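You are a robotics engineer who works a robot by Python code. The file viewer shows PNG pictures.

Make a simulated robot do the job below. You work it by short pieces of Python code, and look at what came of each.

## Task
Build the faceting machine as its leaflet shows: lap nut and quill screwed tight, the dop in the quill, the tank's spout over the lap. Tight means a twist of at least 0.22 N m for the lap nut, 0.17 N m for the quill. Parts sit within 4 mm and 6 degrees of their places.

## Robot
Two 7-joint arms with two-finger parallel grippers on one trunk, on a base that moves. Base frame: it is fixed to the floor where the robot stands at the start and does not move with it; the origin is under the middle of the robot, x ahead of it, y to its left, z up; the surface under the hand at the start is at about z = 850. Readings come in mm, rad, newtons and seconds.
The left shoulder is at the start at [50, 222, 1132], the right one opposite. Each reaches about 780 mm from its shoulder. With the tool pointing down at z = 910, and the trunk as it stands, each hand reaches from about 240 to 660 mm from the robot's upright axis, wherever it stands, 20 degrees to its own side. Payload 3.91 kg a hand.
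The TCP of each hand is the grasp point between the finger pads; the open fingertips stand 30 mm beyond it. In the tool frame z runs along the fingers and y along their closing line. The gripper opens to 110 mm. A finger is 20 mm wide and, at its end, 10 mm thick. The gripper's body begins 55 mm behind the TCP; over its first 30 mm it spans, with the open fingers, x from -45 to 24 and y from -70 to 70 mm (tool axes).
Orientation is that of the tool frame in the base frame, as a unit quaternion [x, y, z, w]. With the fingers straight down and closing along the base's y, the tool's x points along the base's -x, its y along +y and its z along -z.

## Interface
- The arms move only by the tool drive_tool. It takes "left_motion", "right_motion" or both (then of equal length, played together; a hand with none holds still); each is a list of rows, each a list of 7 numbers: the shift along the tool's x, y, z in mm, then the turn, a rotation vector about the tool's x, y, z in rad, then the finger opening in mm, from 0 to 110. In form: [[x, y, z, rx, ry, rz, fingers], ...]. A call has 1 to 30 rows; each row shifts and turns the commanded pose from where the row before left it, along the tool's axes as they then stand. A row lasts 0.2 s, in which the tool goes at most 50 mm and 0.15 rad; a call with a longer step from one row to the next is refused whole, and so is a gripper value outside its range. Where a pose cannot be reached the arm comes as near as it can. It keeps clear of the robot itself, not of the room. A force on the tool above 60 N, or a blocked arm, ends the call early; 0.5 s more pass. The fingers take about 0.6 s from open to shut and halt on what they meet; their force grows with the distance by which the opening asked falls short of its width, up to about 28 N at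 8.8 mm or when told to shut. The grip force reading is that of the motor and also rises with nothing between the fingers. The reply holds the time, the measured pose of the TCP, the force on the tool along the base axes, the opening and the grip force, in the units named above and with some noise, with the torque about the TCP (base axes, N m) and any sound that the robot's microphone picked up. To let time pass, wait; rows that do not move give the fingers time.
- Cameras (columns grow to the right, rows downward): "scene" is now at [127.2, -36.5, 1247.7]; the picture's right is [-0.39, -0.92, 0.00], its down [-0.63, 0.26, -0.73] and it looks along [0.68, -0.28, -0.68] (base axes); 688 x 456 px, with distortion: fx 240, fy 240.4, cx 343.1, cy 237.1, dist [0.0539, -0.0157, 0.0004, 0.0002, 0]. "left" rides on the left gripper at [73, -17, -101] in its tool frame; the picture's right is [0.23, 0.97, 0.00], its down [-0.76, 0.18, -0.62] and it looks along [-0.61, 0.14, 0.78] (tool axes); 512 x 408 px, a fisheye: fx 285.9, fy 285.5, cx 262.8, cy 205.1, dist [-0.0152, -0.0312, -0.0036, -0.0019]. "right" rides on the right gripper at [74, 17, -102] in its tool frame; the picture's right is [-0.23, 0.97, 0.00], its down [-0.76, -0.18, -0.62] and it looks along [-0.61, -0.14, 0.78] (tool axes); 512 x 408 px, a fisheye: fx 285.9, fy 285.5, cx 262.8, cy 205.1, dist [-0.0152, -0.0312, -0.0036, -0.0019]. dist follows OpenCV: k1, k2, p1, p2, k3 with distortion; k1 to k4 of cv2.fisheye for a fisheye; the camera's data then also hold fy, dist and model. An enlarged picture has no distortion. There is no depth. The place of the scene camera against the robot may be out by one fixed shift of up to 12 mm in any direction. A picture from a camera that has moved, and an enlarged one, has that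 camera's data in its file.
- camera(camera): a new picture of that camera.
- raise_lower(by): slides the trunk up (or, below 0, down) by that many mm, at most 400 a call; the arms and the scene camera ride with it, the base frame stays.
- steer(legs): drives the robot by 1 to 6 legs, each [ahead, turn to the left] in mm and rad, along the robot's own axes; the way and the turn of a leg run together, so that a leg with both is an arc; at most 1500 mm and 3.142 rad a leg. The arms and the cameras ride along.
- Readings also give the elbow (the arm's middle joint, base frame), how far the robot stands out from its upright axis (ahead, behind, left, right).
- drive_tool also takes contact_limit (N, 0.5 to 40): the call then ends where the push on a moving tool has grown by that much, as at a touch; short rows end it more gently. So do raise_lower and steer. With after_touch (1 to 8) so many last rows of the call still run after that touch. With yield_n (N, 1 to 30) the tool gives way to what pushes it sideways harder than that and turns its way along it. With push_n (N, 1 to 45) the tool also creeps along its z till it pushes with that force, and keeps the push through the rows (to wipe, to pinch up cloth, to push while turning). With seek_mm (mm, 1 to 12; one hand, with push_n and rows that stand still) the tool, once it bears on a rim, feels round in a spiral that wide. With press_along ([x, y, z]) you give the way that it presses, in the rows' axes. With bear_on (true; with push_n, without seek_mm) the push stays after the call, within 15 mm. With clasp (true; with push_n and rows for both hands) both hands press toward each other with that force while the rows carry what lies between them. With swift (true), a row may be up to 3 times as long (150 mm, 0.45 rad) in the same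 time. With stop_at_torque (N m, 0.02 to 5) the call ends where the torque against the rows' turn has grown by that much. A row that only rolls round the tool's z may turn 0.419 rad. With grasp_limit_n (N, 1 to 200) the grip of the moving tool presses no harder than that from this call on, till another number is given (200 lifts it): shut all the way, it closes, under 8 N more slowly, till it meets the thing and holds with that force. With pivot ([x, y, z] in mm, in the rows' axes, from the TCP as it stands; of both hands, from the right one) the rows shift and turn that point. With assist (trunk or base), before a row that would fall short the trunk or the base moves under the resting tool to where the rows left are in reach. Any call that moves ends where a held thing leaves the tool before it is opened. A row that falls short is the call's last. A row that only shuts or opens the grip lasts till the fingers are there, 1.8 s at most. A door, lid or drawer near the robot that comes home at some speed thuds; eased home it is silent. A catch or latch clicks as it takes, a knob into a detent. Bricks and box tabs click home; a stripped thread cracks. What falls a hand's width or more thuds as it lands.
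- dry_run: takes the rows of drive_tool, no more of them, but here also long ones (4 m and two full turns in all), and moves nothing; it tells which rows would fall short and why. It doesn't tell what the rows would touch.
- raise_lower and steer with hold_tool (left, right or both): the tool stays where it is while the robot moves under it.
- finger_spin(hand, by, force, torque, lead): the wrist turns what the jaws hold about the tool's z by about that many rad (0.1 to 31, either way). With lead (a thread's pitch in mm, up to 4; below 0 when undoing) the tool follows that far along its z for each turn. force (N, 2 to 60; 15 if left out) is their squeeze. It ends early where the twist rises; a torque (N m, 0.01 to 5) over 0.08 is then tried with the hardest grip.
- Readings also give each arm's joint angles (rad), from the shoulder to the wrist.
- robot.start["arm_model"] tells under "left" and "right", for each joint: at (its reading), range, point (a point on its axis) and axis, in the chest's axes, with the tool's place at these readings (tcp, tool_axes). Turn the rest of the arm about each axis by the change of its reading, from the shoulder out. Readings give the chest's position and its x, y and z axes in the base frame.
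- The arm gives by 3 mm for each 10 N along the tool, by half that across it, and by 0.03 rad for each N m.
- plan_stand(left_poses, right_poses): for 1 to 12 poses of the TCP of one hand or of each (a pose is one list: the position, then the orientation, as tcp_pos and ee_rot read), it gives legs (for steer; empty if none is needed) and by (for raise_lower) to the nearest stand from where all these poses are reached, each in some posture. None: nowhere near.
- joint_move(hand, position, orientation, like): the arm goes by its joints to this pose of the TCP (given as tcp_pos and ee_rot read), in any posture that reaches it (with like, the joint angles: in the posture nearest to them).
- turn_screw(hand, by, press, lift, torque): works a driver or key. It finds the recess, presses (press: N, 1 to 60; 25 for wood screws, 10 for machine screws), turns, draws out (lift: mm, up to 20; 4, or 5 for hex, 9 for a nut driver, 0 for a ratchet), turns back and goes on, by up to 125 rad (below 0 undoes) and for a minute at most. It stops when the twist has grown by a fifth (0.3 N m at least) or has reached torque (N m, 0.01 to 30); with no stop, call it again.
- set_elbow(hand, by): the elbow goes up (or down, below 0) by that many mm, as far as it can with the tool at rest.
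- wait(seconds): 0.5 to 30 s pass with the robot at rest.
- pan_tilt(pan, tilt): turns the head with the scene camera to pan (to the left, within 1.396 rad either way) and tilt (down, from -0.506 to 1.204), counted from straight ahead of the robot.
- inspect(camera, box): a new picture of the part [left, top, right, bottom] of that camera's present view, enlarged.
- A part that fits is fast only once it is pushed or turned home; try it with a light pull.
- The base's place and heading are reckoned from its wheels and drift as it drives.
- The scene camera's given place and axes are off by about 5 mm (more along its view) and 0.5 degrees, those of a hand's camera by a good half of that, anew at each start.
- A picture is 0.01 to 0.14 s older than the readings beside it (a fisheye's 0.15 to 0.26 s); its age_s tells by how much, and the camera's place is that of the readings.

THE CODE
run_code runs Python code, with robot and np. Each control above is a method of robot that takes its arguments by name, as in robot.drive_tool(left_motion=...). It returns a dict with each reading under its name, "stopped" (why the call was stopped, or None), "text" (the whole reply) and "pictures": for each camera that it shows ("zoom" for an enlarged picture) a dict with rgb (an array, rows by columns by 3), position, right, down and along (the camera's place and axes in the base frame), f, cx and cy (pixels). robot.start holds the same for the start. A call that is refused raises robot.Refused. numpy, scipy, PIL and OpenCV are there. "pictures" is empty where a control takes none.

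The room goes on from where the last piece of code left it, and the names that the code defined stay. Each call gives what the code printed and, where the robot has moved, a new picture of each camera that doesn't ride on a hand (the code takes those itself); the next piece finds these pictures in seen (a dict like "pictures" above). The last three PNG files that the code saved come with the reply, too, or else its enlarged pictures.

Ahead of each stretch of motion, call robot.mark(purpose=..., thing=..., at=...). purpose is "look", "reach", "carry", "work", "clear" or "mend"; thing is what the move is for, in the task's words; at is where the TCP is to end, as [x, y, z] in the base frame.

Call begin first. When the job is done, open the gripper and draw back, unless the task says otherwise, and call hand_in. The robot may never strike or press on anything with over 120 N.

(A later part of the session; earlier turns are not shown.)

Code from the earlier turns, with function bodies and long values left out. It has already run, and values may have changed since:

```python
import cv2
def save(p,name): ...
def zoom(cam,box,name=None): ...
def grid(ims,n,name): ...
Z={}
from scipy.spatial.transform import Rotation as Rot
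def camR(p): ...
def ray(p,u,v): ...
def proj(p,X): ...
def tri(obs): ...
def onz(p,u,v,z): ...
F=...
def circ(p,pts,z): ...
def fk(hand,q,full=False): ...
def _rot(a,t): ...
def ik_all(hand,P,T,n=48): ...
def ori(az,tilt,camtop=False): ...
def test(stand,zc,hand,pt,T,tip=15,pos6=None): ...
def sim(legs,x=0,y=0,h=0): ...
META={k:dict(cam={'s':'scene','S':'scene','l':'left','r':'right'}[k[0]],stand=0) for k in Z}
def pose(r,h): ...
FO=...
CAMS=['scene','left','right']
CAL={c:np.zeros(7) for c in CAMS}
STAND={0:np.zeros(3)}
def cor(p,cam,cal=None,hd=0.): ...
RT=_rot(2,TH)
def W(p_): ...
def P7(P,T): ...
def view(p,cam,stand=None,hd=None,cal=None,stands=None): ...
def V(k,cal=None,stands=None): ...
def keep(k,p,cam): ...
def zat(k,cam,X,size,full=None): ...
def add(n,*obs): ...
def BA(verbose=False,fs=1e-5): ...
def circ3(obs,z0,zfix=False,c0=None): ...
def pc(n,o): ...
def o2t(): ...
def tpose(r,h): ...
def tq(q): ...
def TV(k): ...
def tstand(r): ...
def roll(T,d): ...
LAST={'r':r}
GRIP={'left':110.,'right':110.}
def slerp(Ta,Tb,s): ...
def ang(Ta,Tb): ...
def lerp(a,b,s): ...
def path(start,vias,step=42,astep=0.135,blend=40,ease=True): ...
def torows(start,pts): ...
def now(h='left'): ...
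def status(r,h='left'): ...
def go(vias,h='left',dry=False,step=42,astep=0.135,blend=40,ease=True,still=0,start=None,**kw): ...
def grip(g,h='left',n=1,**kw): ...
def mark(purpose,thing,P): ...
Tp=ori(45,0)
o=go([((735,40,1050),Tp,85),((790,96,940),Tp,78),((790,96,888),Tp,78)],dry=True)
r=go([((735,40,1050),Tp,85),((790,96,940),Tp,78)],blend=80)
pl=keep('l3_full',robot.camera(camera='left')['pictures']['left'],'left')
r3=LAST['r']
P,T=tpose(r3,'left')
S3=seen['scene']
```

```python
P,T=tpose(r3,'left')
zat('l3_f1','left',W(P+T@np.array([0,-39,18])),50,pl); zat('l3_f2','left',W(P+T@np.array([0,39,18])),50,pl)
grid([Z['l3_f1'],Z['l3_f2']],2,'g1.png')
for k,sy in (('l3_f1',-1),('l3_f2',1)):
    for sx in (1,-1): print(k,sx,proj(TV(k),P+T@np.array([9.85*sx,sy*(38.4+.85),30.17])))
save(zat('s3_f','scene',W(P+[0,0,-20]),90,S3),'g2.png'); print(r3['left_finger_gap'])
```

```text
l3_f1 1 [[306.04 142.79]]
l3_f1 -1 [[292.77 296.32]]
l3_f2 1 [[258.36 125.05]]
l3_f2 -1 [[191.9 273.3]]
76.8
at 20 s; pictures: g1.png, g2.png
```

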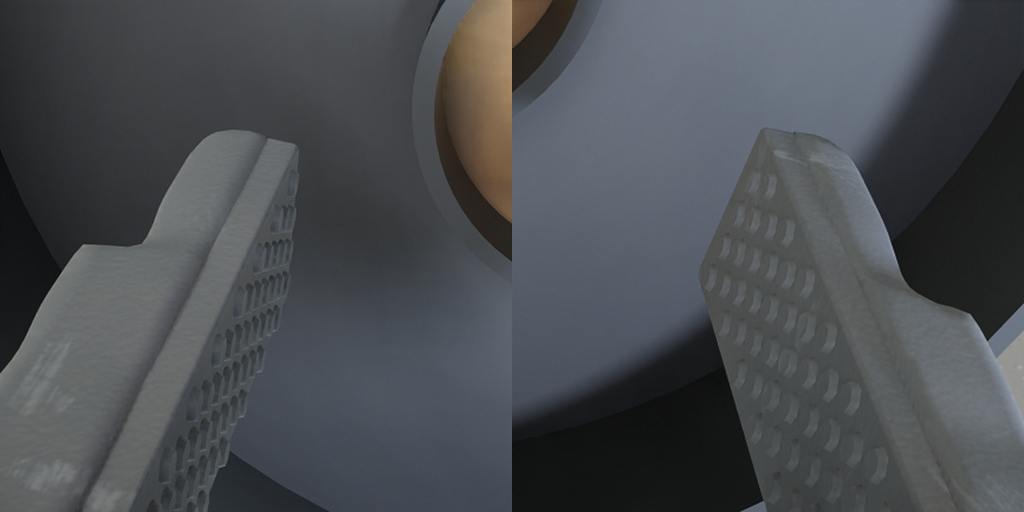

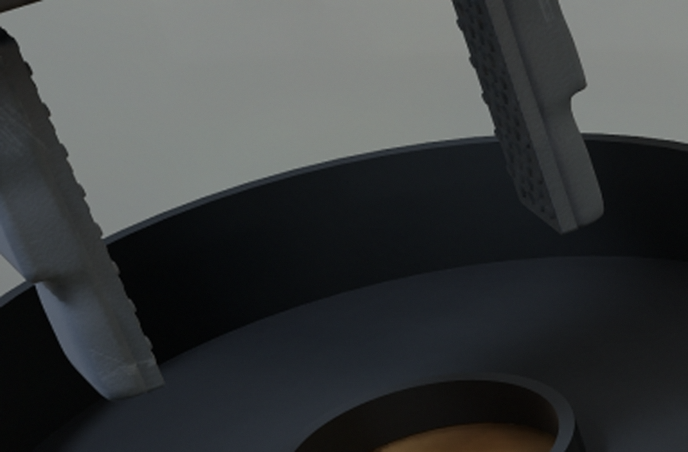

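```python
add('nut',('s3_head',308,291.5)); add('bush',('s3_head',394.5,115)); add('hhole',('s3_head',490,165)); add('stud',('s3_head',233,128)); add('dophole',('s3_head',371.5,412))
add('hc1',('s3_head',543,202)); add('hc2',('s3_head',545,131)); add('hc3',('s3_head',180,204)); add('hc4',('s3_head',208,134)); add('hb1',('s3_head',543,253)); add('hb3',('s3_head',197,258))
add('spin',('s3_spin',954-688,292),('r3_spin',308,185.5)); add('sock',('s3_sock',229.5,773-452)); add('rod',('s3_sock',436,538-452))
add('postfoot',('s3_spin',1054-688,208),('r3_spin',128,347)); add('posttop',('s3_spin',1112-688,59),('r3_spin',196,437))
add('quill',('s3_col',1133-688,697-452)); add('collar',('s3_col',905-688,721-452))
FO+=[('l3_f1',299,144,'left',r3,1,-1),('l3_f1',286,296,'left',r3,-1,-1),('l3_f2',763-512,127,'left',r3,1,1),('l3_f2',698-512,273,'left',r3,-1,1),('s3_f',164,386,'left',r3,1,1),('s3_f',561,234,'left',r3,1,-1),('s3_f',521,203,'left',r3,-1,-1)]
CI={'ring':{'l3_ring':[(597-512,246),(921-512,246),(759-512,91),(759-512,402)],'s3_pan':[(301,311),(468,281),(420,256),(350,341)],'s_pan':[(254,243),(411,227),(345,196),(320,277)],'s1_pan':[(283,242),(439,232),(365,196),(358,282)],'l2_pan':[(635-512,787-512),(736-512,753-512),(705-512,732-512),(665-512,808-512)]}}
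GRP={}
def gname(k): return k.split('_')[0].lower().replace('s0','s')
def rv(v): return cv2.Rodrigues(np.array(v,float))[0]
def gap_(q,g,c):
    R=rv(g[3:]); q=dict(q); q['position']=c+R@(q['position']-c)+g[:3]
    for a in ('right','down','along'): q[a]=R@q[a]
    return q
def BA(verbose=False,fs=1e-5,sp=1.5,sr=0.003):
    names=[k for k in F if len(F[k])>1]; X0=np.array([tri([(V(a),u,w) for a,u,w in F[k]])[0] for k in names]); sts=[s for s in STAND if s>0]
    C0=[circ3(CI[k],900) for k in CI]; C0=np.array([np.r_[c[0],c[1]/2] for c in C0])
    pics=sorted({o[0] for n in names for o in F[n]}|{o[0] for o in FO}|{k for c in CI.values() for k in c}); gs=sorted({gname(k) for k in pics}|{h[0]+gname(k)[1:] for k,_,_,h,_,_,_ in FO})
    by={k:[(i,u,v) for i,n in enumerate(names) for kk,u,v in F[n] if kk==k] for k in pics}
    base={k:(np.array(Z[k]['position'],float),camR(Z[k])) for k in pics}
    sizes=[21,3,5,3*len(sts),6*len(gs),X0.size,C0.size]; cut=np.cumsum(sizes)[:-1]
    def un(x):
        a,b,fg,s,g,X,C=np.split(x,cut); cal={c:a[7*i:7*i+7] for i,c in enumerate(CAMS)}; cal['shift']=b
        S={0:np.zeros(3)}; S.update(dict(zip(sts,s.reshape(-1,3))))
        return cal,fg,S,dict(zip(gs,g.reshape(-1,6))),X.reshape(-1,3),C.reshape(-1,4)
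    FP=[pose(r_,h) for _,_,_,h,r_,_,_ in FO]
    def res(x,lab=None):
        cal,fg,S,G,X,C=un(x); out=[]; K={}; K0={}; CR={c:rv(cal[c][3:6]) for c in CAMS}; GR={g:rv(G[g][3:]) for g in G}
        def put(l,e):
            out.append(np.ravel(e))
            if lab is not None: lab.append((l,np.ravel(e)))
        for k in pics:
            m=META[k]; c=cal[m['cam']]; p0,R0=base[k]; s=S[m['stand']]; Rz=_rot(2,s[2])
            p1=p0+R0@c[:3]+(_rot(2,m.get('hd',0))@cal['shift'] if m['cam']=='scene' else 0); R1=R0@CR[m['cam']]; K0[k]=(p1,R1,Z[k]['f']*(1+c[6]))
            K[k]=(Rz@p1+[s[0],s[1],0]+G[gname(k)][:3],GR[gname(k)]@Rz@R1,K0[k][2])
        def pj(Kk,k,X_): c=(np.atleast_2d(X_)-Kk[0])@Kk[1]; return c[:,:2]/c[:,2:]*Kk[2]+[Z[k]['cx'],Z[k]['cy']]
        for k in pics:
            if by[k]:
                o=np.array(by[k]); e=(pj(K[k],k,X[o[:,0].astype(int)])-o[:,1:])/1.0
                if lab is None: put(k,e)
                else:
                    for oo,ee in zip(o,e): put((k,names[int(oo[0])]),ee)
        for (k,u,v,h,r_,sx,sy),(P,T) in zip(FO,FP):
            gp=r_[h+'_finger_gap']; Q=P+T@np.array([(10+fg[0])*sx,sy*(gp/2+fg[1]+fg[3 if h=='left' else 4]*(110-gp)/100),30+fg[2]])
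            if META[k]['cam']==h: put((k,'f'),(pj(K0[k],k,Q)-(u,v))/2.)
            else:
                s=S[META[k]['stand']]; g=G[h[0]+gname(k)[1:]]; Rz=_rot(2,s[2]); Q=Rz@Q+[s[0],s[1],0]+g[:3]+np.cross(g[3:],Rz@(Q-P-T@[73,0,-101]))
                put((k,'f'),(pj(K[k],k,Q)-(u,v))/2.)
        for cn,c in zip(CI,C):
            for k,pts in CI[cn].items():
                pts=np.array(pts,float); d=np.c_[(pts-[Z[k]['cx'],Z[k]['cy']])/K[k][2],np.ones(len(pts))]@K[k][1].T; t=(c[2]-K[k][0][2])/d[:,2]
                put((k,cn),(np.linalg.norm(K[k][0][:2]+d[:,:2]*t[:,None]-c[:2],axis=1)-c[3])*K[k][2]/t/1.5)
        for c in CAMS:
            s=1 if c=='scene' else .6
            put(c,np.r_[cal[c][:3]/(np.array([4,4,7])*s),cal[c][3:6]/(0.007*s),cal[c][6]/fs])
        put('sh',np.r_[cal['shift']/6,fg/np.array([.5,.5,.5,1,1])])
        for s in sts: put('st',S[s]/np.array([50,50,.1]))
        for g in gs: put(g,G[g]/(np.array([.3]*3+[.002]*3) if g[0]=='s' else np.array([sp]*3+[sr]*3)))
        return np.concatenate(out)
    x0=np.r_[np.concatenate([CAL[c] for c in CAMS]),CAL['shift'],np.zeros(5),np.concatenate([STAND[s] for s in sts]),np.zeros(6*len(gs)),X0.ravel(),C0.ravel()]
    x=x0.copy()
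    for it in range(5):
        f0=res(x); J=np.array([(res(x+1e-6*e)-f0)/1e-6 for e in np.eye(len(x))]).T; x=x-np.linalg.lstsq(J,f0,rcond=None)[0]
    lab=[]; f0=res(x,lab); cal,fg,S,G,X,C=un(x); sd=un(np.sqrt(np.diag(np.linalg.inv(J.T@J))))
    print('cost',(f0@f0/2).round(1),len(f0),'fg',fg,'shift',cal['shift'],{k:(v[:2],np.degrees(v[2]).round(2)) for k,v in S.items()})
    for c in CAMS: print(c,cal[c][:3],np.degrees(cal[c][3:6]),round(cal[c][6],4),'sd',sd[0][c][:3],np.degrees(sd[0][c][3:6]))
    for g in gs: print('  ',g,RT.T@G[g][:3],np.degrees(RT.T@G[g][3:]))
    for l,e in lab:
        if abs(e).max()>2.5: print('   big',l,e.round(1))
    pts=dict(zip(names,X))
    if verbose:
        for n in names: print(n,RT.T@pts[n])
        for n,c in zip(CI,C): print(n,RT.T@c[:3],2*c[3])
    return cal,S,pts,G
BA(fs=0.01); cal,S_,PT,GRP=BA(True)
```

```text
cost 102.9 392 fg [-0.25  0.57  0.05  0.49  0.  ] shift [ 5.1  -0.33 -1.25] {0: (array([0., 0.]), np.float64(0.0)), 1: (array([7.17, 5.55]), np.float64(0.16))}
scene [1.77 3.16 6.55] [ 0.57  0.38 -0.12] 0.0021 sd [1.26 1.28 1.62] [0.12 0.11 0.1 ]
left [ 0.66 -0.51 -7.42] [0.22 0.06 0.  ] -0.0051 sd [0.39 0.53 0.86] [0.16 0.13 0.08]
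right [-0.6  -2.68 -4.86] [-0.37 -0.05 -0.2 ] 0.0017 sd [0.43 0.52 0.98] [0.15 0.13 0.09]
   l [ 0.59  0.54 -0.87] [ 0.14  0.04 -0.03]
   l2 [ 0.22 -1.07  1.34] [ 0.01  0.02 -0.01]
   l3 [-0.78  0.24  0.23] [-0.04  0.04 -0.02]
   r [-0.97  1.68 -1.08] [ 0.06 -0.14  0.02]
   r3 [-0.69 -1.04  0.46] [-0.13  0.01 -0.02]
   s [ 0.04  0.05 -0.02] [ 0.02 -0.01 -0.03]
   s1 [-0.03 -0.14  0.11] [-0.09 -0.03  0.02]
   s2 [ 0.    0.04 -0.05] [ 0.09 -0.03  0.02]
   s3 [ 0.05  0.04 -0.05] [-0.06 -0.01  0.01]
   big ('s2_head', 'hc1') [ 0.3 -2.6]
   big ('s3_head', 'hc1') [-4.7 -1.2]
cost 105.6 392 fg [-0.24  0.64  0.06  0.42  0.  ] shift [ 5.85  0.   -0.84] {0: (array([0., 0.]), np.float64(0.0)), 1: (array([6.81, 6.28]), np.float64(0.14))}
scene [1.82 3.52 7.52] [ 0.52  0.4  -0.11] 0.0 sd [1.26 1.25 1.29] [0.12 0.11 0.1 ]
left [ 0.69 -0.54 -8.44] [ 0.19  0.05 -0.01] -0.0 sd [0.39 0.53 0.67] [0.15 0.13 0.08]
right [-0.5  -2.59 -4.73] [-0.34 -0.08 -0.2 ] 0.0 sd [0.42 0.52 0.67] [0.15 0.13 0.09]
   l [-0.11  0.48 -0.98] [ 0.13  0.02 -0.04]
   l2 [-0.17 -1.31  1.9 ] [0.05 0.02 0.01]
   l3 [-0.59  0.22  0.14] [-0.05  0.04 -0.02]
   r [-0.47  2.06 -1.46] [ 0.08 -0.12  0.02]
   r3 [-0.55 -1.16  0.46] [-0.14  0.   -0.04]
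   s [ 0.05  0.03 -0.07] [ 0.02 -0.01 -0.04]
   s1 [-0.02 -0.14  0.16] [-0.08 -0.02  0.02]
   s2 [-0.01  0.03 -0.02] [ 0.07 -0.04  0.02]
   s3 [ 0.06  0.06 -0.07] [-0.06 -0.02  0.02]
   big ('s2_head', 'hc1') [ 0.4 -2.6]
   big ('s3_head', 'hc1') [-4.7 -1.3]
nut [568.89 -92.42 872.81]
bush [ 620.06 -121.11  914.59]
hhole [ 620.5  -155.04  887.04]
stud [620.65 -58.94 908.35]
dophole [ 515.74 -125.87  872.3 ]
quill [510.8   59.19 913.71]
collar [509.82 153.75 901.96]
tank [618.95 147.95 948.87]
spin [ 557.26 -340.9   947.61]
sock [ 587.14 -533.04  941.51]
rod [ 592.07 -568.85 1043.76]
hc1 [ 601.75 -175.26  885.54]
hc2 [ 640.17 -175.03  886.68]
hc3 [601.42 -39.15 886.75]
hc4 [640.23 -39.15 887.03]
hb1 [ 601.09 -174.91  857.27]
hb3 [601.1  -39.4  857.27]
spout [620.89  76.9  872.32]
leafBL [ 721.56 -219.08  854.87]
postfoot [ 650.69 -405.13  904.98]
posttop [ 651.58 -413.45  973.42]
lap [ 770.5  -113.09  892.61]
ring [786.44  97.12 868.67] 58.902933557080345
at 20 s; pictures: none, as the robot has not moved
```

```python
F['hc1']=[o for o in F['hc1'] if o[0] not in('s2_head','s3_head')]
CAL.update(cal); STAND.update(S_)
P,T,_=now(); print(P)
G0=P+np.array([-1,-2.4,0])
mark('reach','splash pan',G0+[0,0,-49])
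r=go([(G0+[0,0,-44],Tp,76)],step=20)
rows=[[0,0,1.0,0,0,0,76]]*9+[[0,0,-1.5,0,0,0,76]]
r=robot.drive_tool(left_motion=rows,contact_limit=2.5,after_touch=1); LAST['r']=r; status(r)
```

```text
[788.04  99.79 938.  ]
t 21.4 left P [787.7  98.8 893.9] z [0.005, 0.003, -1.0] y [-0.709, 0.705, -0.002] F [-0.1  0.1  0.5] M [ 0.01  0.   -0.01] gap 76.8 grip 0.1
   q [ 1.6   0.97 -1.93  0.64 -1.29  1.38 -2.27] chest [50.4, -231.1, 1131.6] odo [52.1, -228.8, -0.611] stopped: None
   > left joints allow a turn about the tool's z of: [0.698, -5.236]
t 23.7 left P [786.8  97.7 892.2] z [0.005, 0.003, -1.0] y [-0.709, 0.705, -0.002] F [-0.1  0.1 -0.1] M [0.03 0.01 0.02] gap 76.8 grip 0.1
   q [ 1.59  0.97 -1.93  0.64 -1.29  1.38 -2.27] chest [50.4, -231.0, 1131.6] odo [52.1, -228.8, -0.611] stopped: None
   > left joints allow a turn about the tool's z of: [0.698, -5.236]
   > a touch in row 7; it went on from row 10
at 24 s; pictures: scene
```

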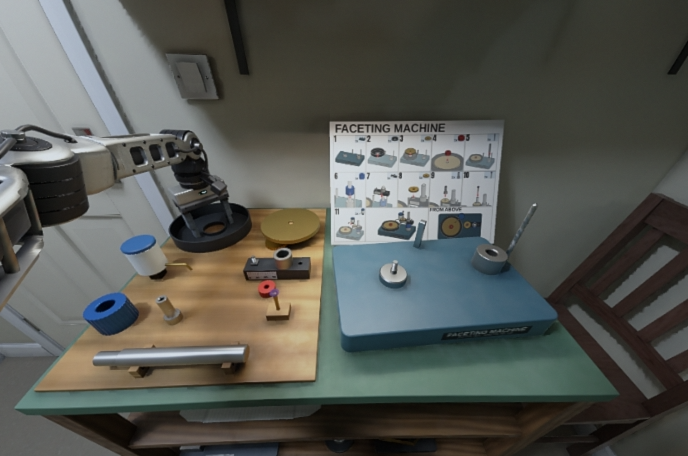

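```python
r=grip(0,grasp_limit_n=22); r4=r
P,T=tpose(r,'left')
def hand(k,h='left'): return keep(k,robot.camera(camera=h)['pictures'][h],h)
pl=hand('l4_full'); zat('l4_ring','left',W(P+[0,0,-23]),95,pl); zat('s4_pan','scene',W(P+[0,0,-15]),90)
grid([Z['l4_ring'],Z['s4_pan']],2,'g1.png')
```

```text
t 24.4 left P [786.7  97.8 892.3] z [0.005, 0.003, -1.0] y [-0.709, 0.705, -0.002] F [-0.5  0.3  1.2] M [0.1  0.01 0.02] gap 59.5 grip 19.3
   q [ 1.6   0.97 -1.93  0.64 -1.29  1.38 -2.27] chest [50.5, -231.0, 1131.6] odo [52.0, -228.8, -0.611] stopped: None
   > left joints allow a turn about the tool's z of: [0.698, -5.236]
at 24 s; pictures: scene, g1.png
```

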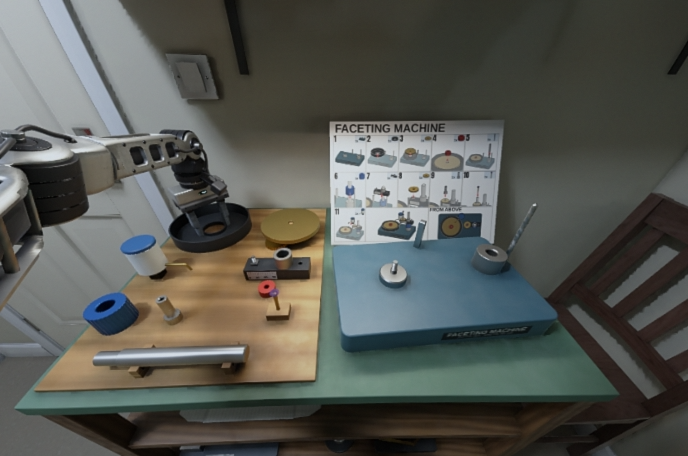

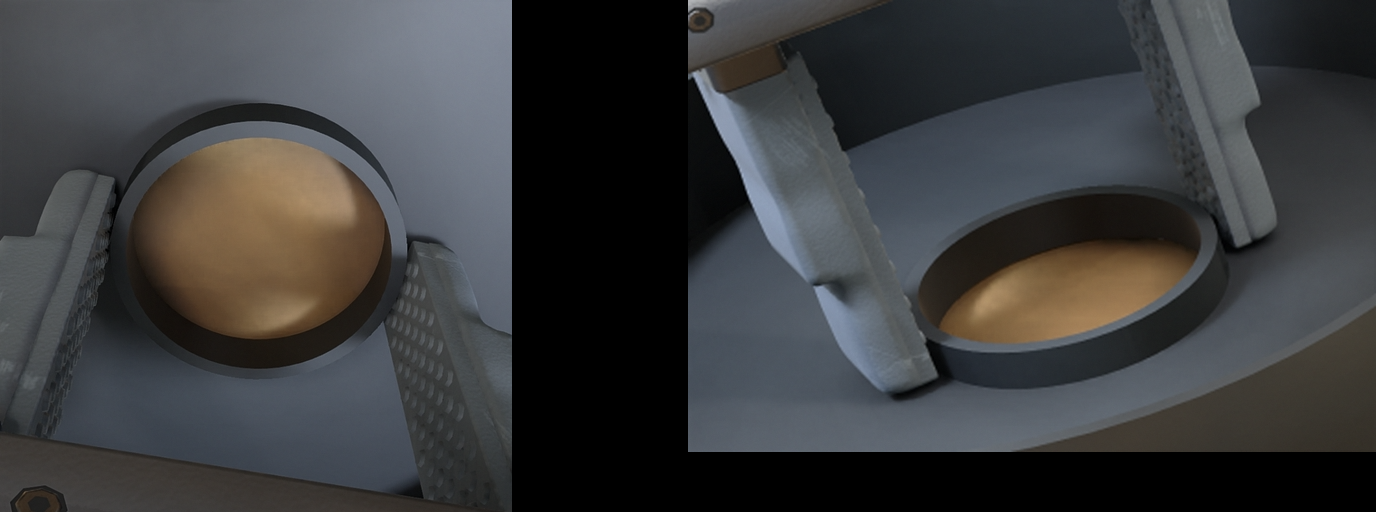

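```python
P,T,_=now(); Tq=ori(15,0); SP=RT.T@PT['spin']
v_=[(P+[0,0,75],None,None,40),((640,-130,1008),ori(30,0),None,100),((SP[0],SP[1],1008),Tq,None,20),((SP[0],SP[1],964),Tq)]
o=go(v_,dry=True); assert 'fall short' not in o['text']
mark('carry','splash pan',(SP[0],SP[1],940))
r=go(v_,step=38); r5=r
P,T=tpose(r,'left'); pl=hand('l5_full'); zat('l5_ring','left',W(P+[0,0,-28]),95,pl); zat('s5_pan','scene',W(P+[0,0,-20]),90); zat('r5_pan','right',W(P+[0,0,-20]),110)
grid([Z['l5_ring'],Z['r5_pan']],2,'g1.png'); save(Z['s5_pan'],'g2.png')
```

```text
17 rows: every row is in reach
t 28.5 left P [ 558.7 -340.9  964.5] z [-0.002, -0.002, -1.0] y [-0.259, 0.966, -0.002] F [-0.1 -0.5 -0.9] M [ 0.01 -0.04 -0.01] gap 59.3 grip 22.0
   q [ 1.81  0.42 -1.82  1.54 -1.35  1.43 -1.36] chest [50.7, -232.0, 1132.5] odo [52.0, -228.8, -0.611] stopped: None
   > left joints allow a turn about the tool's z of: [1.571, -4.712]
at 28 s; pictures: scene, g1.png, g2.png
```

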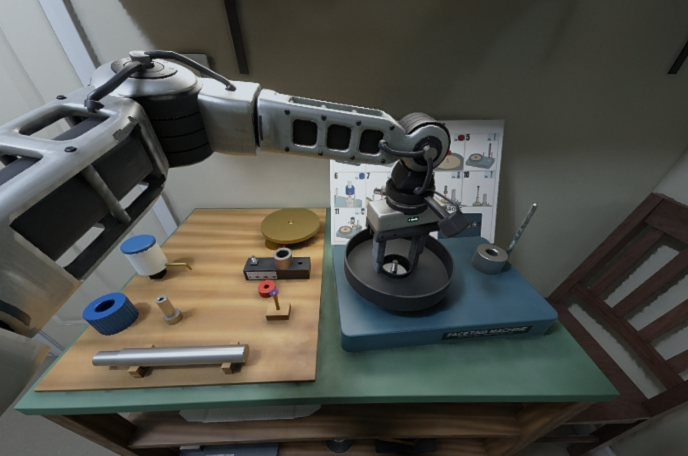

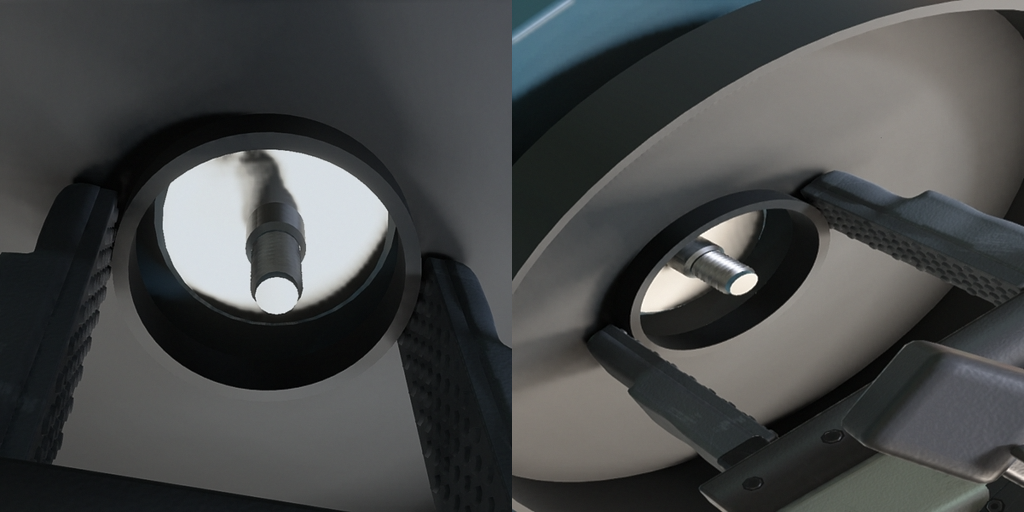

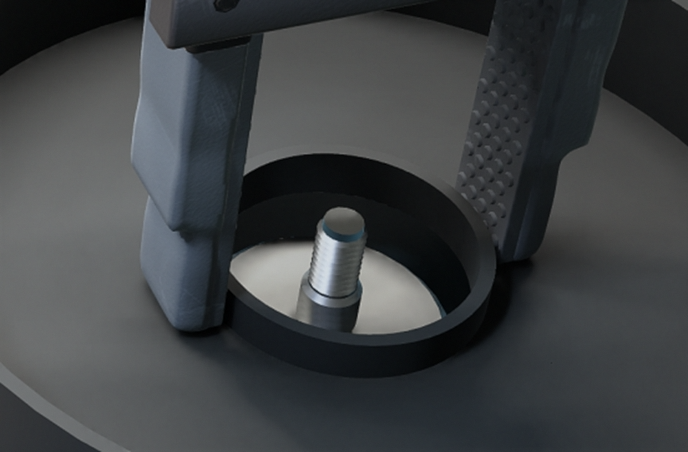

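```python
add('spin',('l5_ring',277,295.5),('r5_pan',743-512,285),('s5_pan',343.5,221))
CI['ring5']={'l5_ring':[(111,268),(421,268),(266,132),(266,400)],'r5_pan':[(630-512,318),(830-512,228),(785-512,200),(670-512,350)],'s5_pan':[(325,146),(496,265),(370,346),(255,310)]}
CI['ring4']={'l4_ring':[(112,252),(407,252),(259,121),(259,379)],'s4_pan':[(909-688,298),(1217-688,232),(1125-688,185),(1010-688,352)]}
FO+=[('l4_ring',115,178,'left',r4,1,-1),('l4_ring',410,240,'left',r4,1,1),('s4_pan',939-688,377,'left',r4,1,1),('s4_pan',1237-688,248,'left',r4,1,-1),('s5_pan',222,326,'left',r5,1,1),('s5_pan',502,263,'left',r5,1,-1)]
cal,S_,PT,GRP=BA(True); CAL.update(cal); STAND.update(S_)
for k,uv in (('l5_ring',(277,295.5)),('r5_pan',(743-512,285)),('s5_pan',(343.5,221))):
    print(k,RT.T@onz(V(k),*uv,PT['spin'][2])); pc(k,circ3({k:CI['ring5'][k]},941.7,True))
print(now()[0])
```

```text
cost 108.5 456 fg [-0.24  0.64  0.07  0.46  0.  ] shift [ 6.49  0.71 -0.51] {0: (array([0., 0.]), np.float64(0.0)), 1: (array([6.45, 6.4 ]), np.float64(0.15))}
scene [2.27 3.86 7.32] [ 0.47  0.37 -0.08] 0.0 sd [1.2  1.21 1.25] [0.11 0.1  0.09]
left [ 0.65 -0.38 -8.44] [0.25 0.07 0.02] -0.0 sd [0.38 0.51 0.6 ] [0.15 0.12 0.08]
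right [-0.48 -2.6  -4.72] [-0.34 -0.08 -0.2 ] 0.0 sd [0.39 0.51 0.63] [0.14 0.12 0.08]
   l [-0.15  0.78 -0.79] [ 0.14  0.01 -0.05]
   l2 [-0.17 -0.85  1.65] [0.06 0.01 0.01]
   l3 [-0.89  0.36  0.39] [-0.04  0.06 -0.01]
   l4 [-0.4  -0.03 -0.2 ] [-0.03  0.    0.  ]
   l5 [ 0.99 -1.05 -0.19] [-0.06 -0.   -0.04]
   r [-0.56  2.45 -1.36] [ 0.14 -0.08  0.02]
   r3 [-0.59 -0.76  0.48] [-0.09  0.02 -0.02]
   r5 [-0.6  -0.58  0.05] [-0.11  0.01 -0.02]
   s [ 0.05  0.   -0.06] [-0.   -0.02 -0.05]
   s1 [-0.02 -0.13  0.17] [-0.09 -0.03  0.03]
   s2 [-0.01  0.09 -0.06] [ 0.07 -0.01  0.03]
   s3 [ 0.02  0.04 -0.05] [-0.03 -0.01  0.03]
   s4 [0.02 0.   0.01] [ 0.02  0.06 -0.01]
   s5 [ 0.04 -0.02 -0.  ] [ 0.01 -0.05  0.  ]
   big ('r5_pan', 'ring5') [ 0.1  1.3 -1.  -3.1]
nut [568.21 -91.87 873.26]
bush [ 619.36 -120.56  914.94]
hhole [ 619.76 -154.44  887.42]
stud [619.93 -58.46 908.76]
dophole [ 515.13 -125.29  872.75]
quill [510.35  59.58 914.16]
collar [509.29 154.03 902.54]
tank [618.37 148.2  949.3 ]
spin [ 556.51 -340.06  947.92]
sock [ 586.2  -531.77  941.8 ]
rod [ 591.11 -567.51 1043.85]
hc1 [ 600.66 -174.13  886.73]
hc2 [ 639.38 -174.4   887.05]
hc3 [600.7  -38.67 887.22]
hc4 [639.45 -38.68 887.49]
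hb1 [ 600.34 -174.26  857.69]
hb3 [600.34 -38.9  857.79]
spout [620.2   77.25 872.84]
leafBL [ 720.54 -218.34  855.31]
postfoot [ 649.76 -404.17  905.27]
posttop [ 650.69 -412.53  973.58]
lap [ 769.47 -112.53  892.98]
ring [785.55  97.44 869.09] 58.82673935319257
ring5 [ 557.18 -341.53  942.34] 58.282711282885025
ring4 [785.2   97.02 868.98] 58.283228113379764
l5_ring [ 555.28 -338.71  947.92]
l5_ring [ 556.9  -340.16  933.88] dia 59.0 rms 0.15
r5_pan [ 557.9  -338.73  947.92]
r5_pan [ 558.21 -339.25  941.7 ] dia 57.7 rms 0.73
s5_pan [ 556.2  -339.94  947.92]
s5_pan [ 556.97 -341.93  941.7 ] dia 58.1 rms 0.04
[ 558.42 -340.71  964.5 ]
at 28 s; pictures: none, as the robot has not moved
```

```python
P,T,_=now(); Q=P+[-0.8,1.5,0]
r=go([(Q+[0,0,-7],Tq,None,3),(Q+[0,0,-27],Tq)],step=4,contact_limit=6)
```

```text
t 30.6 left P [ 558.3 -339.5  940.7] z [0.0, -0.002, -1.0] y [-0.259, 0.966, -0.002] F [ 0.  -0.1  0.2] M [-0.06 -0.04  0.09] gap 59.3 grip 21.9
   q [ 1.77  0.42 -1.86  1.56 -1.38  1.37 -1.35] chest [49.9, -230.3, 1133.0] odo [52.1, -228.8, -0.611] stopped: None
   > left joints allow a turn about the tool's z of: [1.571, -4.538]
at 31 s; pictures: scene
```

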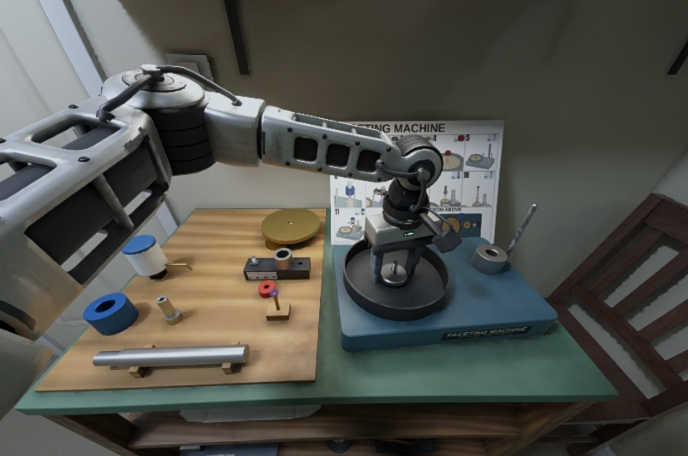

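```python
P,T,_=now(); o=robot.camera(camera='left'); print(o['text'], o['pictures']['left']['position'], o.keys())
zat('s6_pan','scene',W(P+[0,0,-20]),90); zat('r6_pan','right',W(P+[0,0,-30]),230)
grid([Z['s6_pan'],Z['r6_pan']],2,'g1.png'); print(r['text'])
```

```text
taken [ 417.3 -457.3 1041.6] dict_keys(['stopped', 'text', 'taken', 'pictures'])
clock: 30.6
left_tcp_pos: [487.1, -434.6, 940.7]
left_ee_rot: [-0.047, 0.999, -0.001, 0.0]
left_wrist_force: [0.0, -0.1, 0.2]
left_moment: [-0.07, -0.03, 0.09]
left_finger_gap: 59.3
left_finger_force: 21.9
left_joint angles: [1.773, 0.421, -1.857, 1.557, -1.381, 1.372, -1.347]
left_elbow: [501.9, -146.8, 1183.2]
right_tcp_pos: [159.8, -619.4, 1184.7]
right_ee_rot: [0.301, 0.954, 0.0, 0.0]
right_wrist_force: [-0.3, -0.8, -0.3]
right_moment: [0.02, 0.02, 0.01]
right_finger_gap: 110.1
right_finger_force: 0.1
right_joint angles: [-0.101, 2.307, 0.637, 1.969, -0.712, 1.641, -2.424]
right_elbow: [-128.6, -633.8, 1339.1]
left joints allow a turn about the tool's z of: [1.571, -4.538]
trunk travel left (down, up): [-374.0, 108.0]
robot x, y, heading: [52.1, -228.8, -0.611]
stands out: [528.0, 293.0, 394.0, 509.0]
chest position: [49.9, -230.3, 1133.0]
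chest axes: [[0.819, -0.5739, 0.0], [0.5739, 0.819, 0.0], [0.0, 0.0, 1.0]]
head pan, tilt: [0.422, 0.66]
stops so far: 1
at 31 s; pictures: g1.png
```

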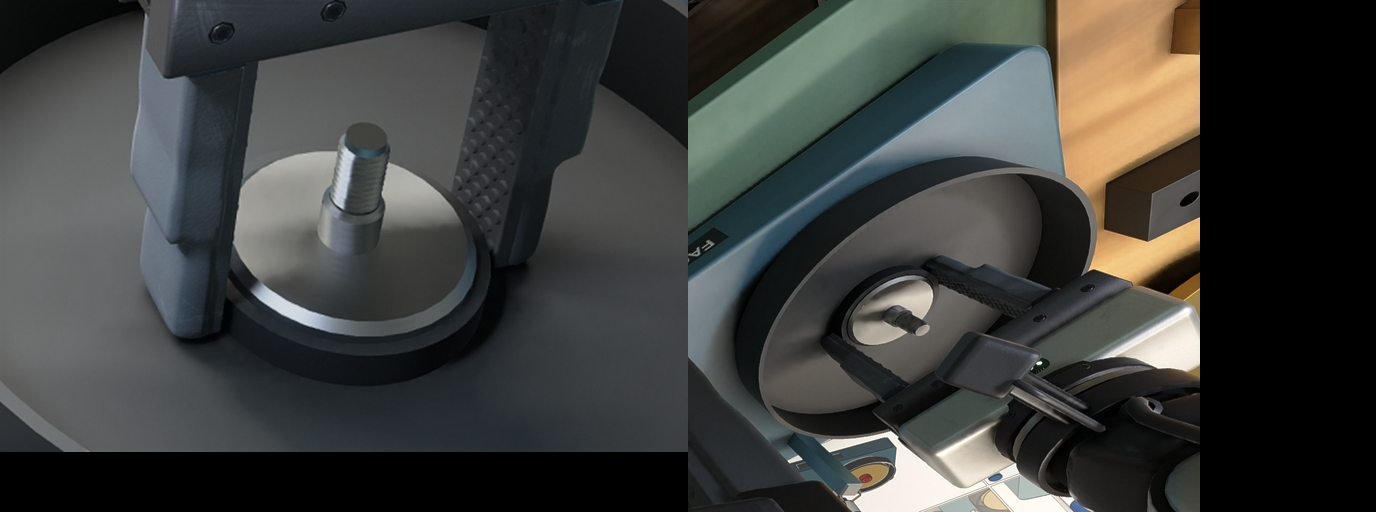

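```python
P,T,_=now(); LP=RT.T@PT['lap']
Tl=roll(ori(-80,74),90); print(Tl)
Gl=np.array([LP[0]-72*np.cos(np.radians(86)),LP[1]+72*np.sin(np.radians(86)),914.5])
pre=Gl-30*Tl[:,2]
Tm=_rot(0,np.radians(-30))@ori(105,0); print(Tm[:,2],ang(T,Tm),ang(Tm,Tl),ang(T,Tl))
v_=[(P+[0,0,60],None,None,30),((670,-150,1040),Tm,None,100),(pre+[0,0,75],Tl,None,25),(pre+[0,0,25],Tl)]
o=go(v_+[(pre,),(Gl,)],dry=True,start=(P,T,73.)); assert 'fall short' not in o['text']
mark('clear','splash pan',P+[0,0,60]); grip(73)
mark('reach','lap',Gl)
r=go(v_); r7=r
P,T=tpose(r,'left'); R_,t_=o2t(); print('elbow',R_@np.array(r['left_elbow'])+t_)
pl=hand('l7_full'); save(pl,'g1.png'); save(zat('s7_lap','scene',W((765,-30,900)),230),'g2.png')
```

```text
[[ 0.98  0.05  0.17]
 [ 0.17 -0.27 -0.95]
 [-0.    0.96 -0.28]]
[ 0.   -0.5  -0.87] 1.6369947618083645 1.5904612772907314 3.0715124299651393
29 rows: every row is in reach
t 31.6 left P [ 558.2 -339.5  940.7] z [0.0, -0.002, -1.0] y [-0.259, 0.966, -0.002] F [ 0.   0.  -0.5] M [-0.    0.01  0.01] gap 73.6 grip 0.1
   q [ 1.77  0.42 -1.86  1.56 -1.38  1.37 -1.35] chest [49.9, -230.2, 1133.0] odo [52.1, -228.8, -0.611] stopped: None
   > left joints allow a turn about the tool's z of: [1.571, -4.538]
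t 37.6 left P [759.2 -12.2 947.3] z [0.169, -0.947, -0.273] y [0.047, -0.269, 0.962] F [ 0.2 -0.1  0.1] M [-0.02 -0.    0.02] gap 73.6 grip 0.1
   q [ 1.32  1.22 -1.74  0.87  0.02  1.26 -0.3 ] chest [50.9, -230.5, 1130.6] odo [52.0, -228.8, -0.611] stopped: None
   > left joints allow a turn about the tool's z of: [2.793, -3.491]
elbow [ 455.83  161.7  1099.3 ]
at 38 s; pictures: scene, g1.png, g2.png
```

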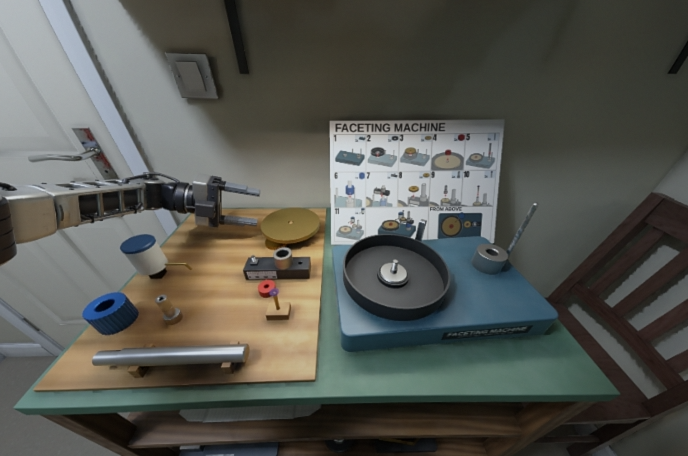

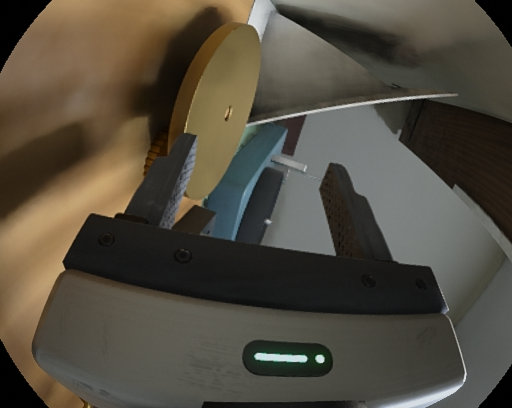

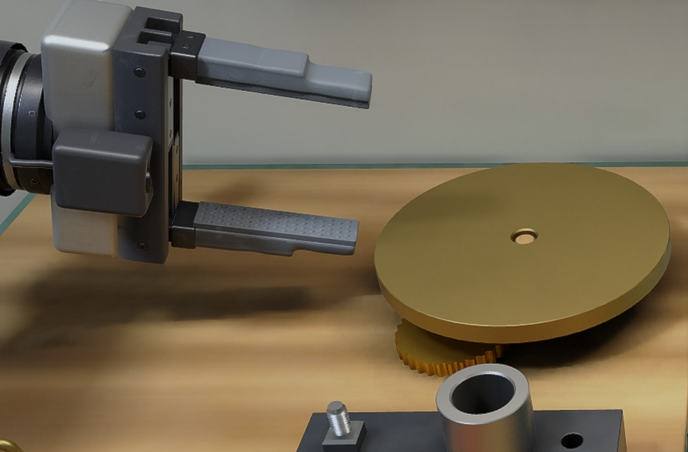

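```python
zat('l7_lap','left',W((769,-100,890)),175,pl); zat('l7_far','left',W((620,-430,960)),230,pl); grid([Z['l7_lap'],Z['l7_far']],2,'g1.png')
for n in ('lap',): print(n,proj(V('l7_lap'),PT[n]),proj(V('s7_lap'),PT[n]))
for n in ('spin','posttop','rod','leafBL'): print(n,proj(V('l7_far'),PT[n]))
for sx in (1,-1):
    for sy in (1,-1): print(sx,sy,proj(TV('s7_lap'),P+T@np.array([9.76*sx,sy*37.6,30])))
```

```text
lap [[310.15 313.4 ]] [[523.91 235.91]]
spin [[149.84 457.24]]
posttop [[296.26 228.14]]
rod [[399.34 281.86]]
leafBL [[-73.82  70.84]]
1 1 [[372.43  88.37]]
1 -1 [[359.73 218.52]]
-1 1 [[369.68 107.12]]
-1 -1 [[356.85 239.25]]
at 38 s; pictures: g1.png
```

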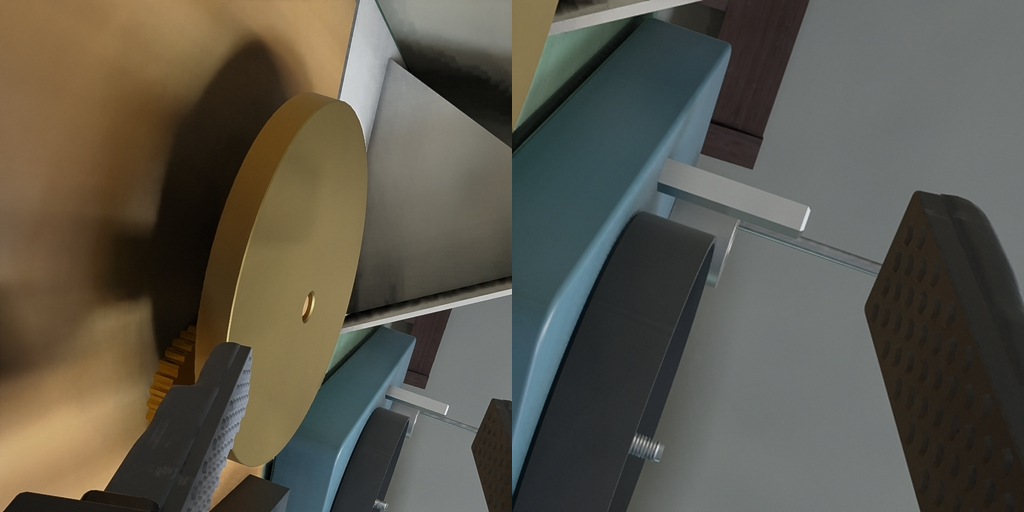

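```python
add('lap',('l7_lap',308.3,306.7),('s7_lap',524,235.5)); add('spin',('l7_far',662.5-512,453.5)); add('posttop',('l7_far',808-512,220))
FO+=[('l7_far',917-512,191,'left',r7,1,1),('l7_far',864-512,310,'left',r7,-1,1),('s7_lap',359.5,220,'left',r7,1,-1),('s7_lap',369,108.5,'left',r7,-1,1)]
CI['laptop']={'s_lap':[(799-688,178),(1214-688,165),(1015-688,68),(1000-688,273)],'l2_lap':[(380,750-512),(240,649-512),(130,683-512),(300,872-512)],'s2_lap':[(865-688,725-452),(1205-688,538-452),(1000-688,796-452),(1319-688,605-452)],'l7_lap':[(367.5,185),(336,99),(229,335),(252,466),(262,205)],'s7_lap':[(374,255),(555,162),(670,228),(490,329)]}
CI['ring5']['r5_pan']=CI['ring5']['r5_pan'][:3]
cal,S_,PT,GRP=BA(True); CAL.update(cal); STAND.update(S_)
pc('lap bottom',circ3({'l7_lap':[(196,340),(222,220),(310,93)],'s7_lap':[(490,343)]},882,c0=PT['lap']))
pc('pan rim',circ3({'l7_far':[(715-512,240),(668-512,345),(632-512,445),(682-512,362),(636-512,508)]},940,c0=PT['spin']))
print(now()[0])
```

```text
cost 131.6 504 fg [-0.24  0.69  0.07  0.51  0.  ] shift [6.71 1.29 0.74] {0: (array([0., 0.]), np.float64(0.0)), 1: (array([6.02, 6.17]), np.float64(0.15))}
scene [2.42 4.02 7.71] [ 0.37  0.42 -0.05] 0.0 sd [1.18 1.2  1.23] [0.09 0.09 0.09]
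left [ 0.51 -0.24 -8.57] [0.25 0.08 0.14] -0.0 sd [0.31 0.46 0.58] [0.12 0.1  0.07]
right [-0.35 -2.35 -4.83] [-0.25 -0.13 -0.18] 0.0 sd [0.39 0.49 0.62] [0.14 0.12 0.08]
   l [-0.06  1.   -0.34] [ 0.12  0.01 -0.02]
   l2 [-0.35 -0.72  1.61] [-0.02 -0.02  0.04]
   l3 [-0.1   0.41 -0.2 ] [-0.03  0.05 -0.03]
   l4 [-0.08 -0.08 -0.27] [-0.04  0.    0.  ]
   l5 [ 1.05 -1.26 -0.26] [-0.07 -0.02 -0.05]
   l7 [-1.64  0.05  0.05] [-0.09 -0.12 -0.01]
   r [-0.48  2.42 -0.99] [ 0.15 -0.09 -0.  ]
   r3 [-0.82 -0.97  0.84] [-0.08  0.01 -0.08]
   r5 [ 0.01 -0.43 -0.5 ] [-0.08  0.04 -0.04]
   s [ 0.05 -0.   -0.04] [-0.02 -0.02 -0.05]
   s1 [-0.03 -0.13  0.18] [-0.07 -0.04  0.02]
   s2 [-0.    0.09 -0.08] [0.04 0.01 0.02]
   s3 [-0.02  0.02 -0.1 ] [-0.03  0.    0.03]
   s4 [0.   0.   0.01] [0.02 0.05 0.01]
   s5 [-0.01 -0.01 -0.01] [ 0.01 -0.04  0.  ]
   s7 [0.1  0.02 0.04] [ 0.02  0.   -0.  ]
   big ('l7_far', 'f') [-1.7  3. ]
   big ('l7_far', 'f') [-1.3  2.7]
   big ('s7_lap', 'laptop') [0.4 1.6 0.2 2.8]
nut [568.42 -92.   872.79]
bush [ 619.65 -120.8   914.48]
hhole [ 620.01 -154.73  886.88]
stud [620.28 -58.59 908.29]
dophole [ 515.22 -125.42  872.37]
quill [510.62  59.74 913.92]
collar [509.67 154.34 902.26]
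tank [619.16 148.43 948.81]
spin [ 556.4  -340.51  947.69]
sock [ 586.12 -532.69  941.35]
rod [ 591.27 -568.59 1043.51]
hc1 [ 600.85 -174.43  886.22]
hc2 [ 639.65 -174.74  886.47]
hc3 [601.02 -38.74 886.74]
hc4 [639.84 -38.79 886.93]
hb1 [ 600.52 -174.56  857.11]
hb3 [600.65 -38.97 857.23]
spout [620.83  77.36 872.17]
leafBL [ 721.06 -218.94  854.4 ]
postfoot [ 649.9  -404.94  904.64]
posttop [ 651.23 -413.45  972.86]
lap [ 770.21 -112.84  892.12]
ring [786.12  97.35 868.37] 58.89797854434105
ring5 [ 557.27 -342.07  942.05] 58.56561151722789
ring4 [785.27  96.72 868.87] 58.30827542826265
laptop [ 769.69 -113.18  891.99] 151.4332070982642
lap bottom [ 770.21 -112.84  881.98] dia 152.9 rms 0.16
pan rim [ 556.4  -340.51  940.32] dia 240.0 rms 32.43
[758.85 -12.55 947.3 ]
at 38 s; pictures: none, as the robot has not moved
```

```python
Gl=np.array([766.5,-41.2,915]); pre=Gl-29*Tl[:,2]
r=go([(pre,Tl,None,6),(Gl,Tl)],step=8,contact_limit=5); r8=r
pl=hand('l8_full'); grid([pl,zat('s8_lap','scene',W((765,-50,890)),200)],2,'g1.png')
```

```text
t 40.2 left P [765.7 -41.  914.8] z [0.166, -0.947, -0.275] y [0.05, -0.27, 0.962] F [0.8 0.1 0.7] M [-0.    0.01 -0.04] gap 73.6 grip 0.1
   q [ 1.27  1.12 -1.79  0.81  0.1   1.22 -0.38] chest [50.9, -230.5, 1131.1] odo [52.0, -228.8, -0.611] stopped: None
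   > left joints allow a turn about the tool's z of: [2.793, -3.491]
at 40 s; pictures: scene, g1.png
```

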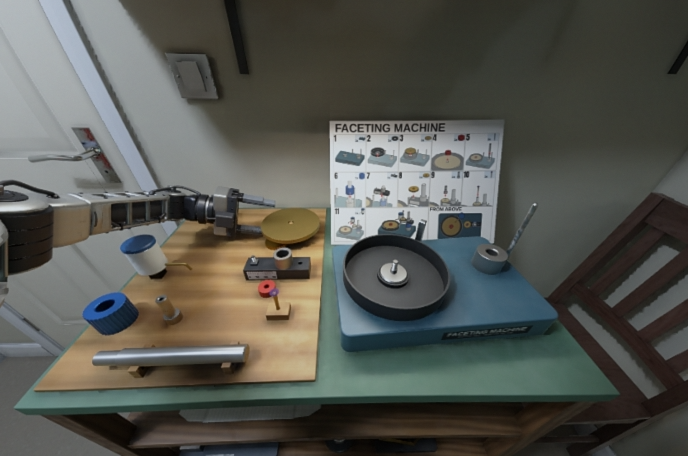

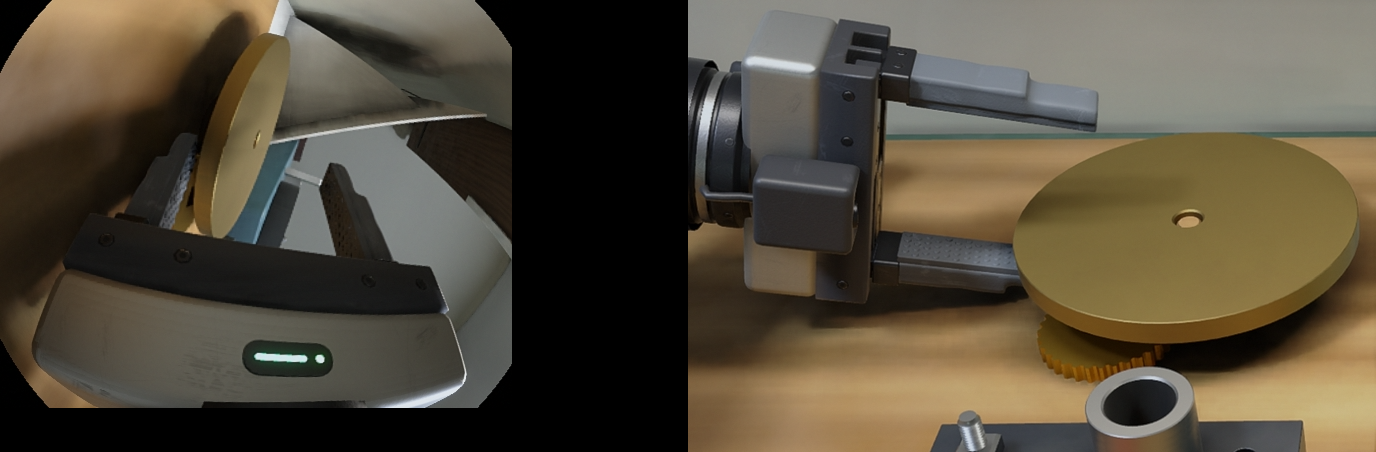

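```python
r=robot.drive_tool(left_motion=[[0,0,0,0,0,0,g] for g in (62,50,38,26,15,0)],grasp_limit_n=200); LAST['r']=r; GRIP['left']=0.; status(r)
pl=hand('l9_full'); grid([pl,zat('s9_lap','scene',W((765,-70,900)),200)],2,'g1.png')
```

```text
t 42.2 left P [765.7 -40.8 915.3] z [0.166, -0.947, -0.276] y [0.05, -0.271, 0.961] F [0.9 0.2 0.1] M [-0.09  0.05 -0.02] gap 10.6 grip 28.6
   q [ 1.28  1.12 -1.79  0.81  0.1   1.22 -0.37] chest [50.9, -230.4, 1131.1] odo [52.1, -228.9, -0.611] stopped: None
   > left joints allow a turn about the tool's z of: [2.793, -3.491]
at 42 s; pictures: scene, g1.png
```

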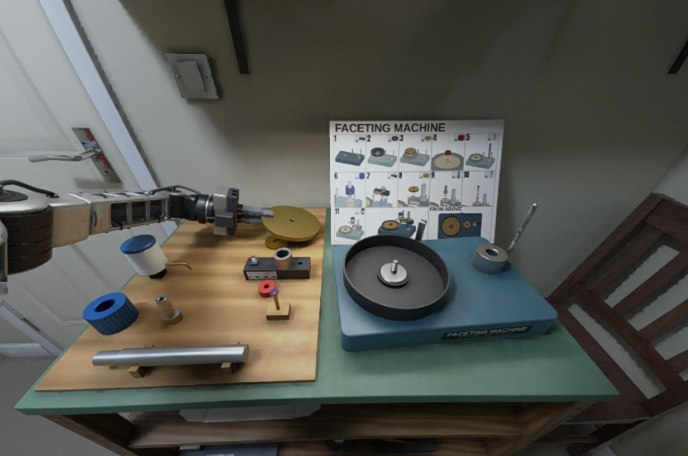

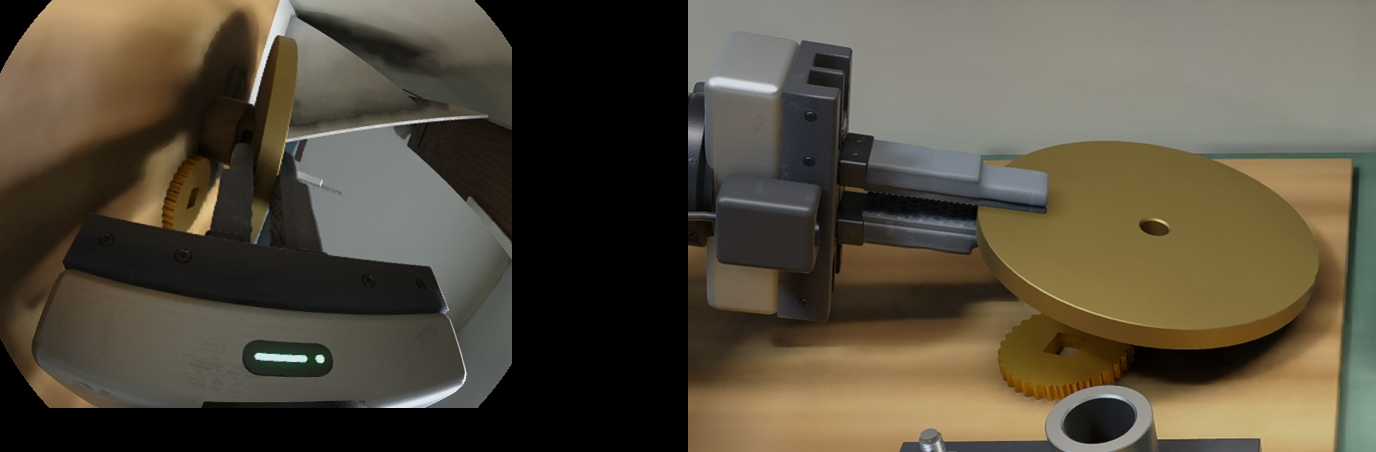

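```python
def onplane(q,u,v,P0,n):
    o,d=ray(q,u,v); return o+d*((P0-o)@n)/(d@n)
P,T,_=now(); H=T.T@(onplane(TV('s9_lap'),1154-688,226.5,P+5*T[:,1],T[:,1])-P); print(H)
SP=RT.T@PT['spin']; Tl2=roll(ori(-84,80),90)
Hb=np.array([H[0]+1.2,-5,H[2]])
hov=SP+[0,0,9]-Tl2@Hb; print(hov)
v_=[(P+[0,0,70],None,None,30),((640,-70,1010),Tl2,None,70),(hov+[0,0,30],Tl2,None,15),(hov,Tl2)]
o=go(v_+[(hov+[0,0,-25],)],dry=True); assert 'fall short' not in o['text']
mark('carry','lap',hov+[0,0,-20])
r=go(v_,step=30); r10=r
P,T=tpose(r,'left'); pl=hand('l10_full')
zat('l10_lap','left',W(SP+[0,0,8]),90,pl); zat('s10_lap','scene',W(SP+[0,20,10]),170); zat('r10_lap','right',W(SP+[0,10,10]),200)
grid([Z['l10_lap'],Z['r10_lap'],pl],3,'g1.png'); save(Z['s10_lap'],'g2.png')
```

```text
[-8.93  5.   77.69]
[ 556.19 -264.47  975.1 ]
13 rows: every row is in reach
t 46.8 left P [ 557.  -264.6  974.7] z [0.101, -0.979, -0.179] y [0.016, -0.178, 0.984] F [ 0.2 -0.1 -4.9] M [ 0.38  0.02 -0.02] gap 10.6 grip 28.2
   q [ 1.22  1.29 -1.62  2.08  0.23  0.21 -0.56] chest [51.8, -230.5, 1132.4] odo [52.1, -228.8, -0.611] stopped: None
   > left joints allow a turn about the tool's z of: [3.665, -4.363]
at 47 s; pictures: scene, g1.png, g2.png
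```

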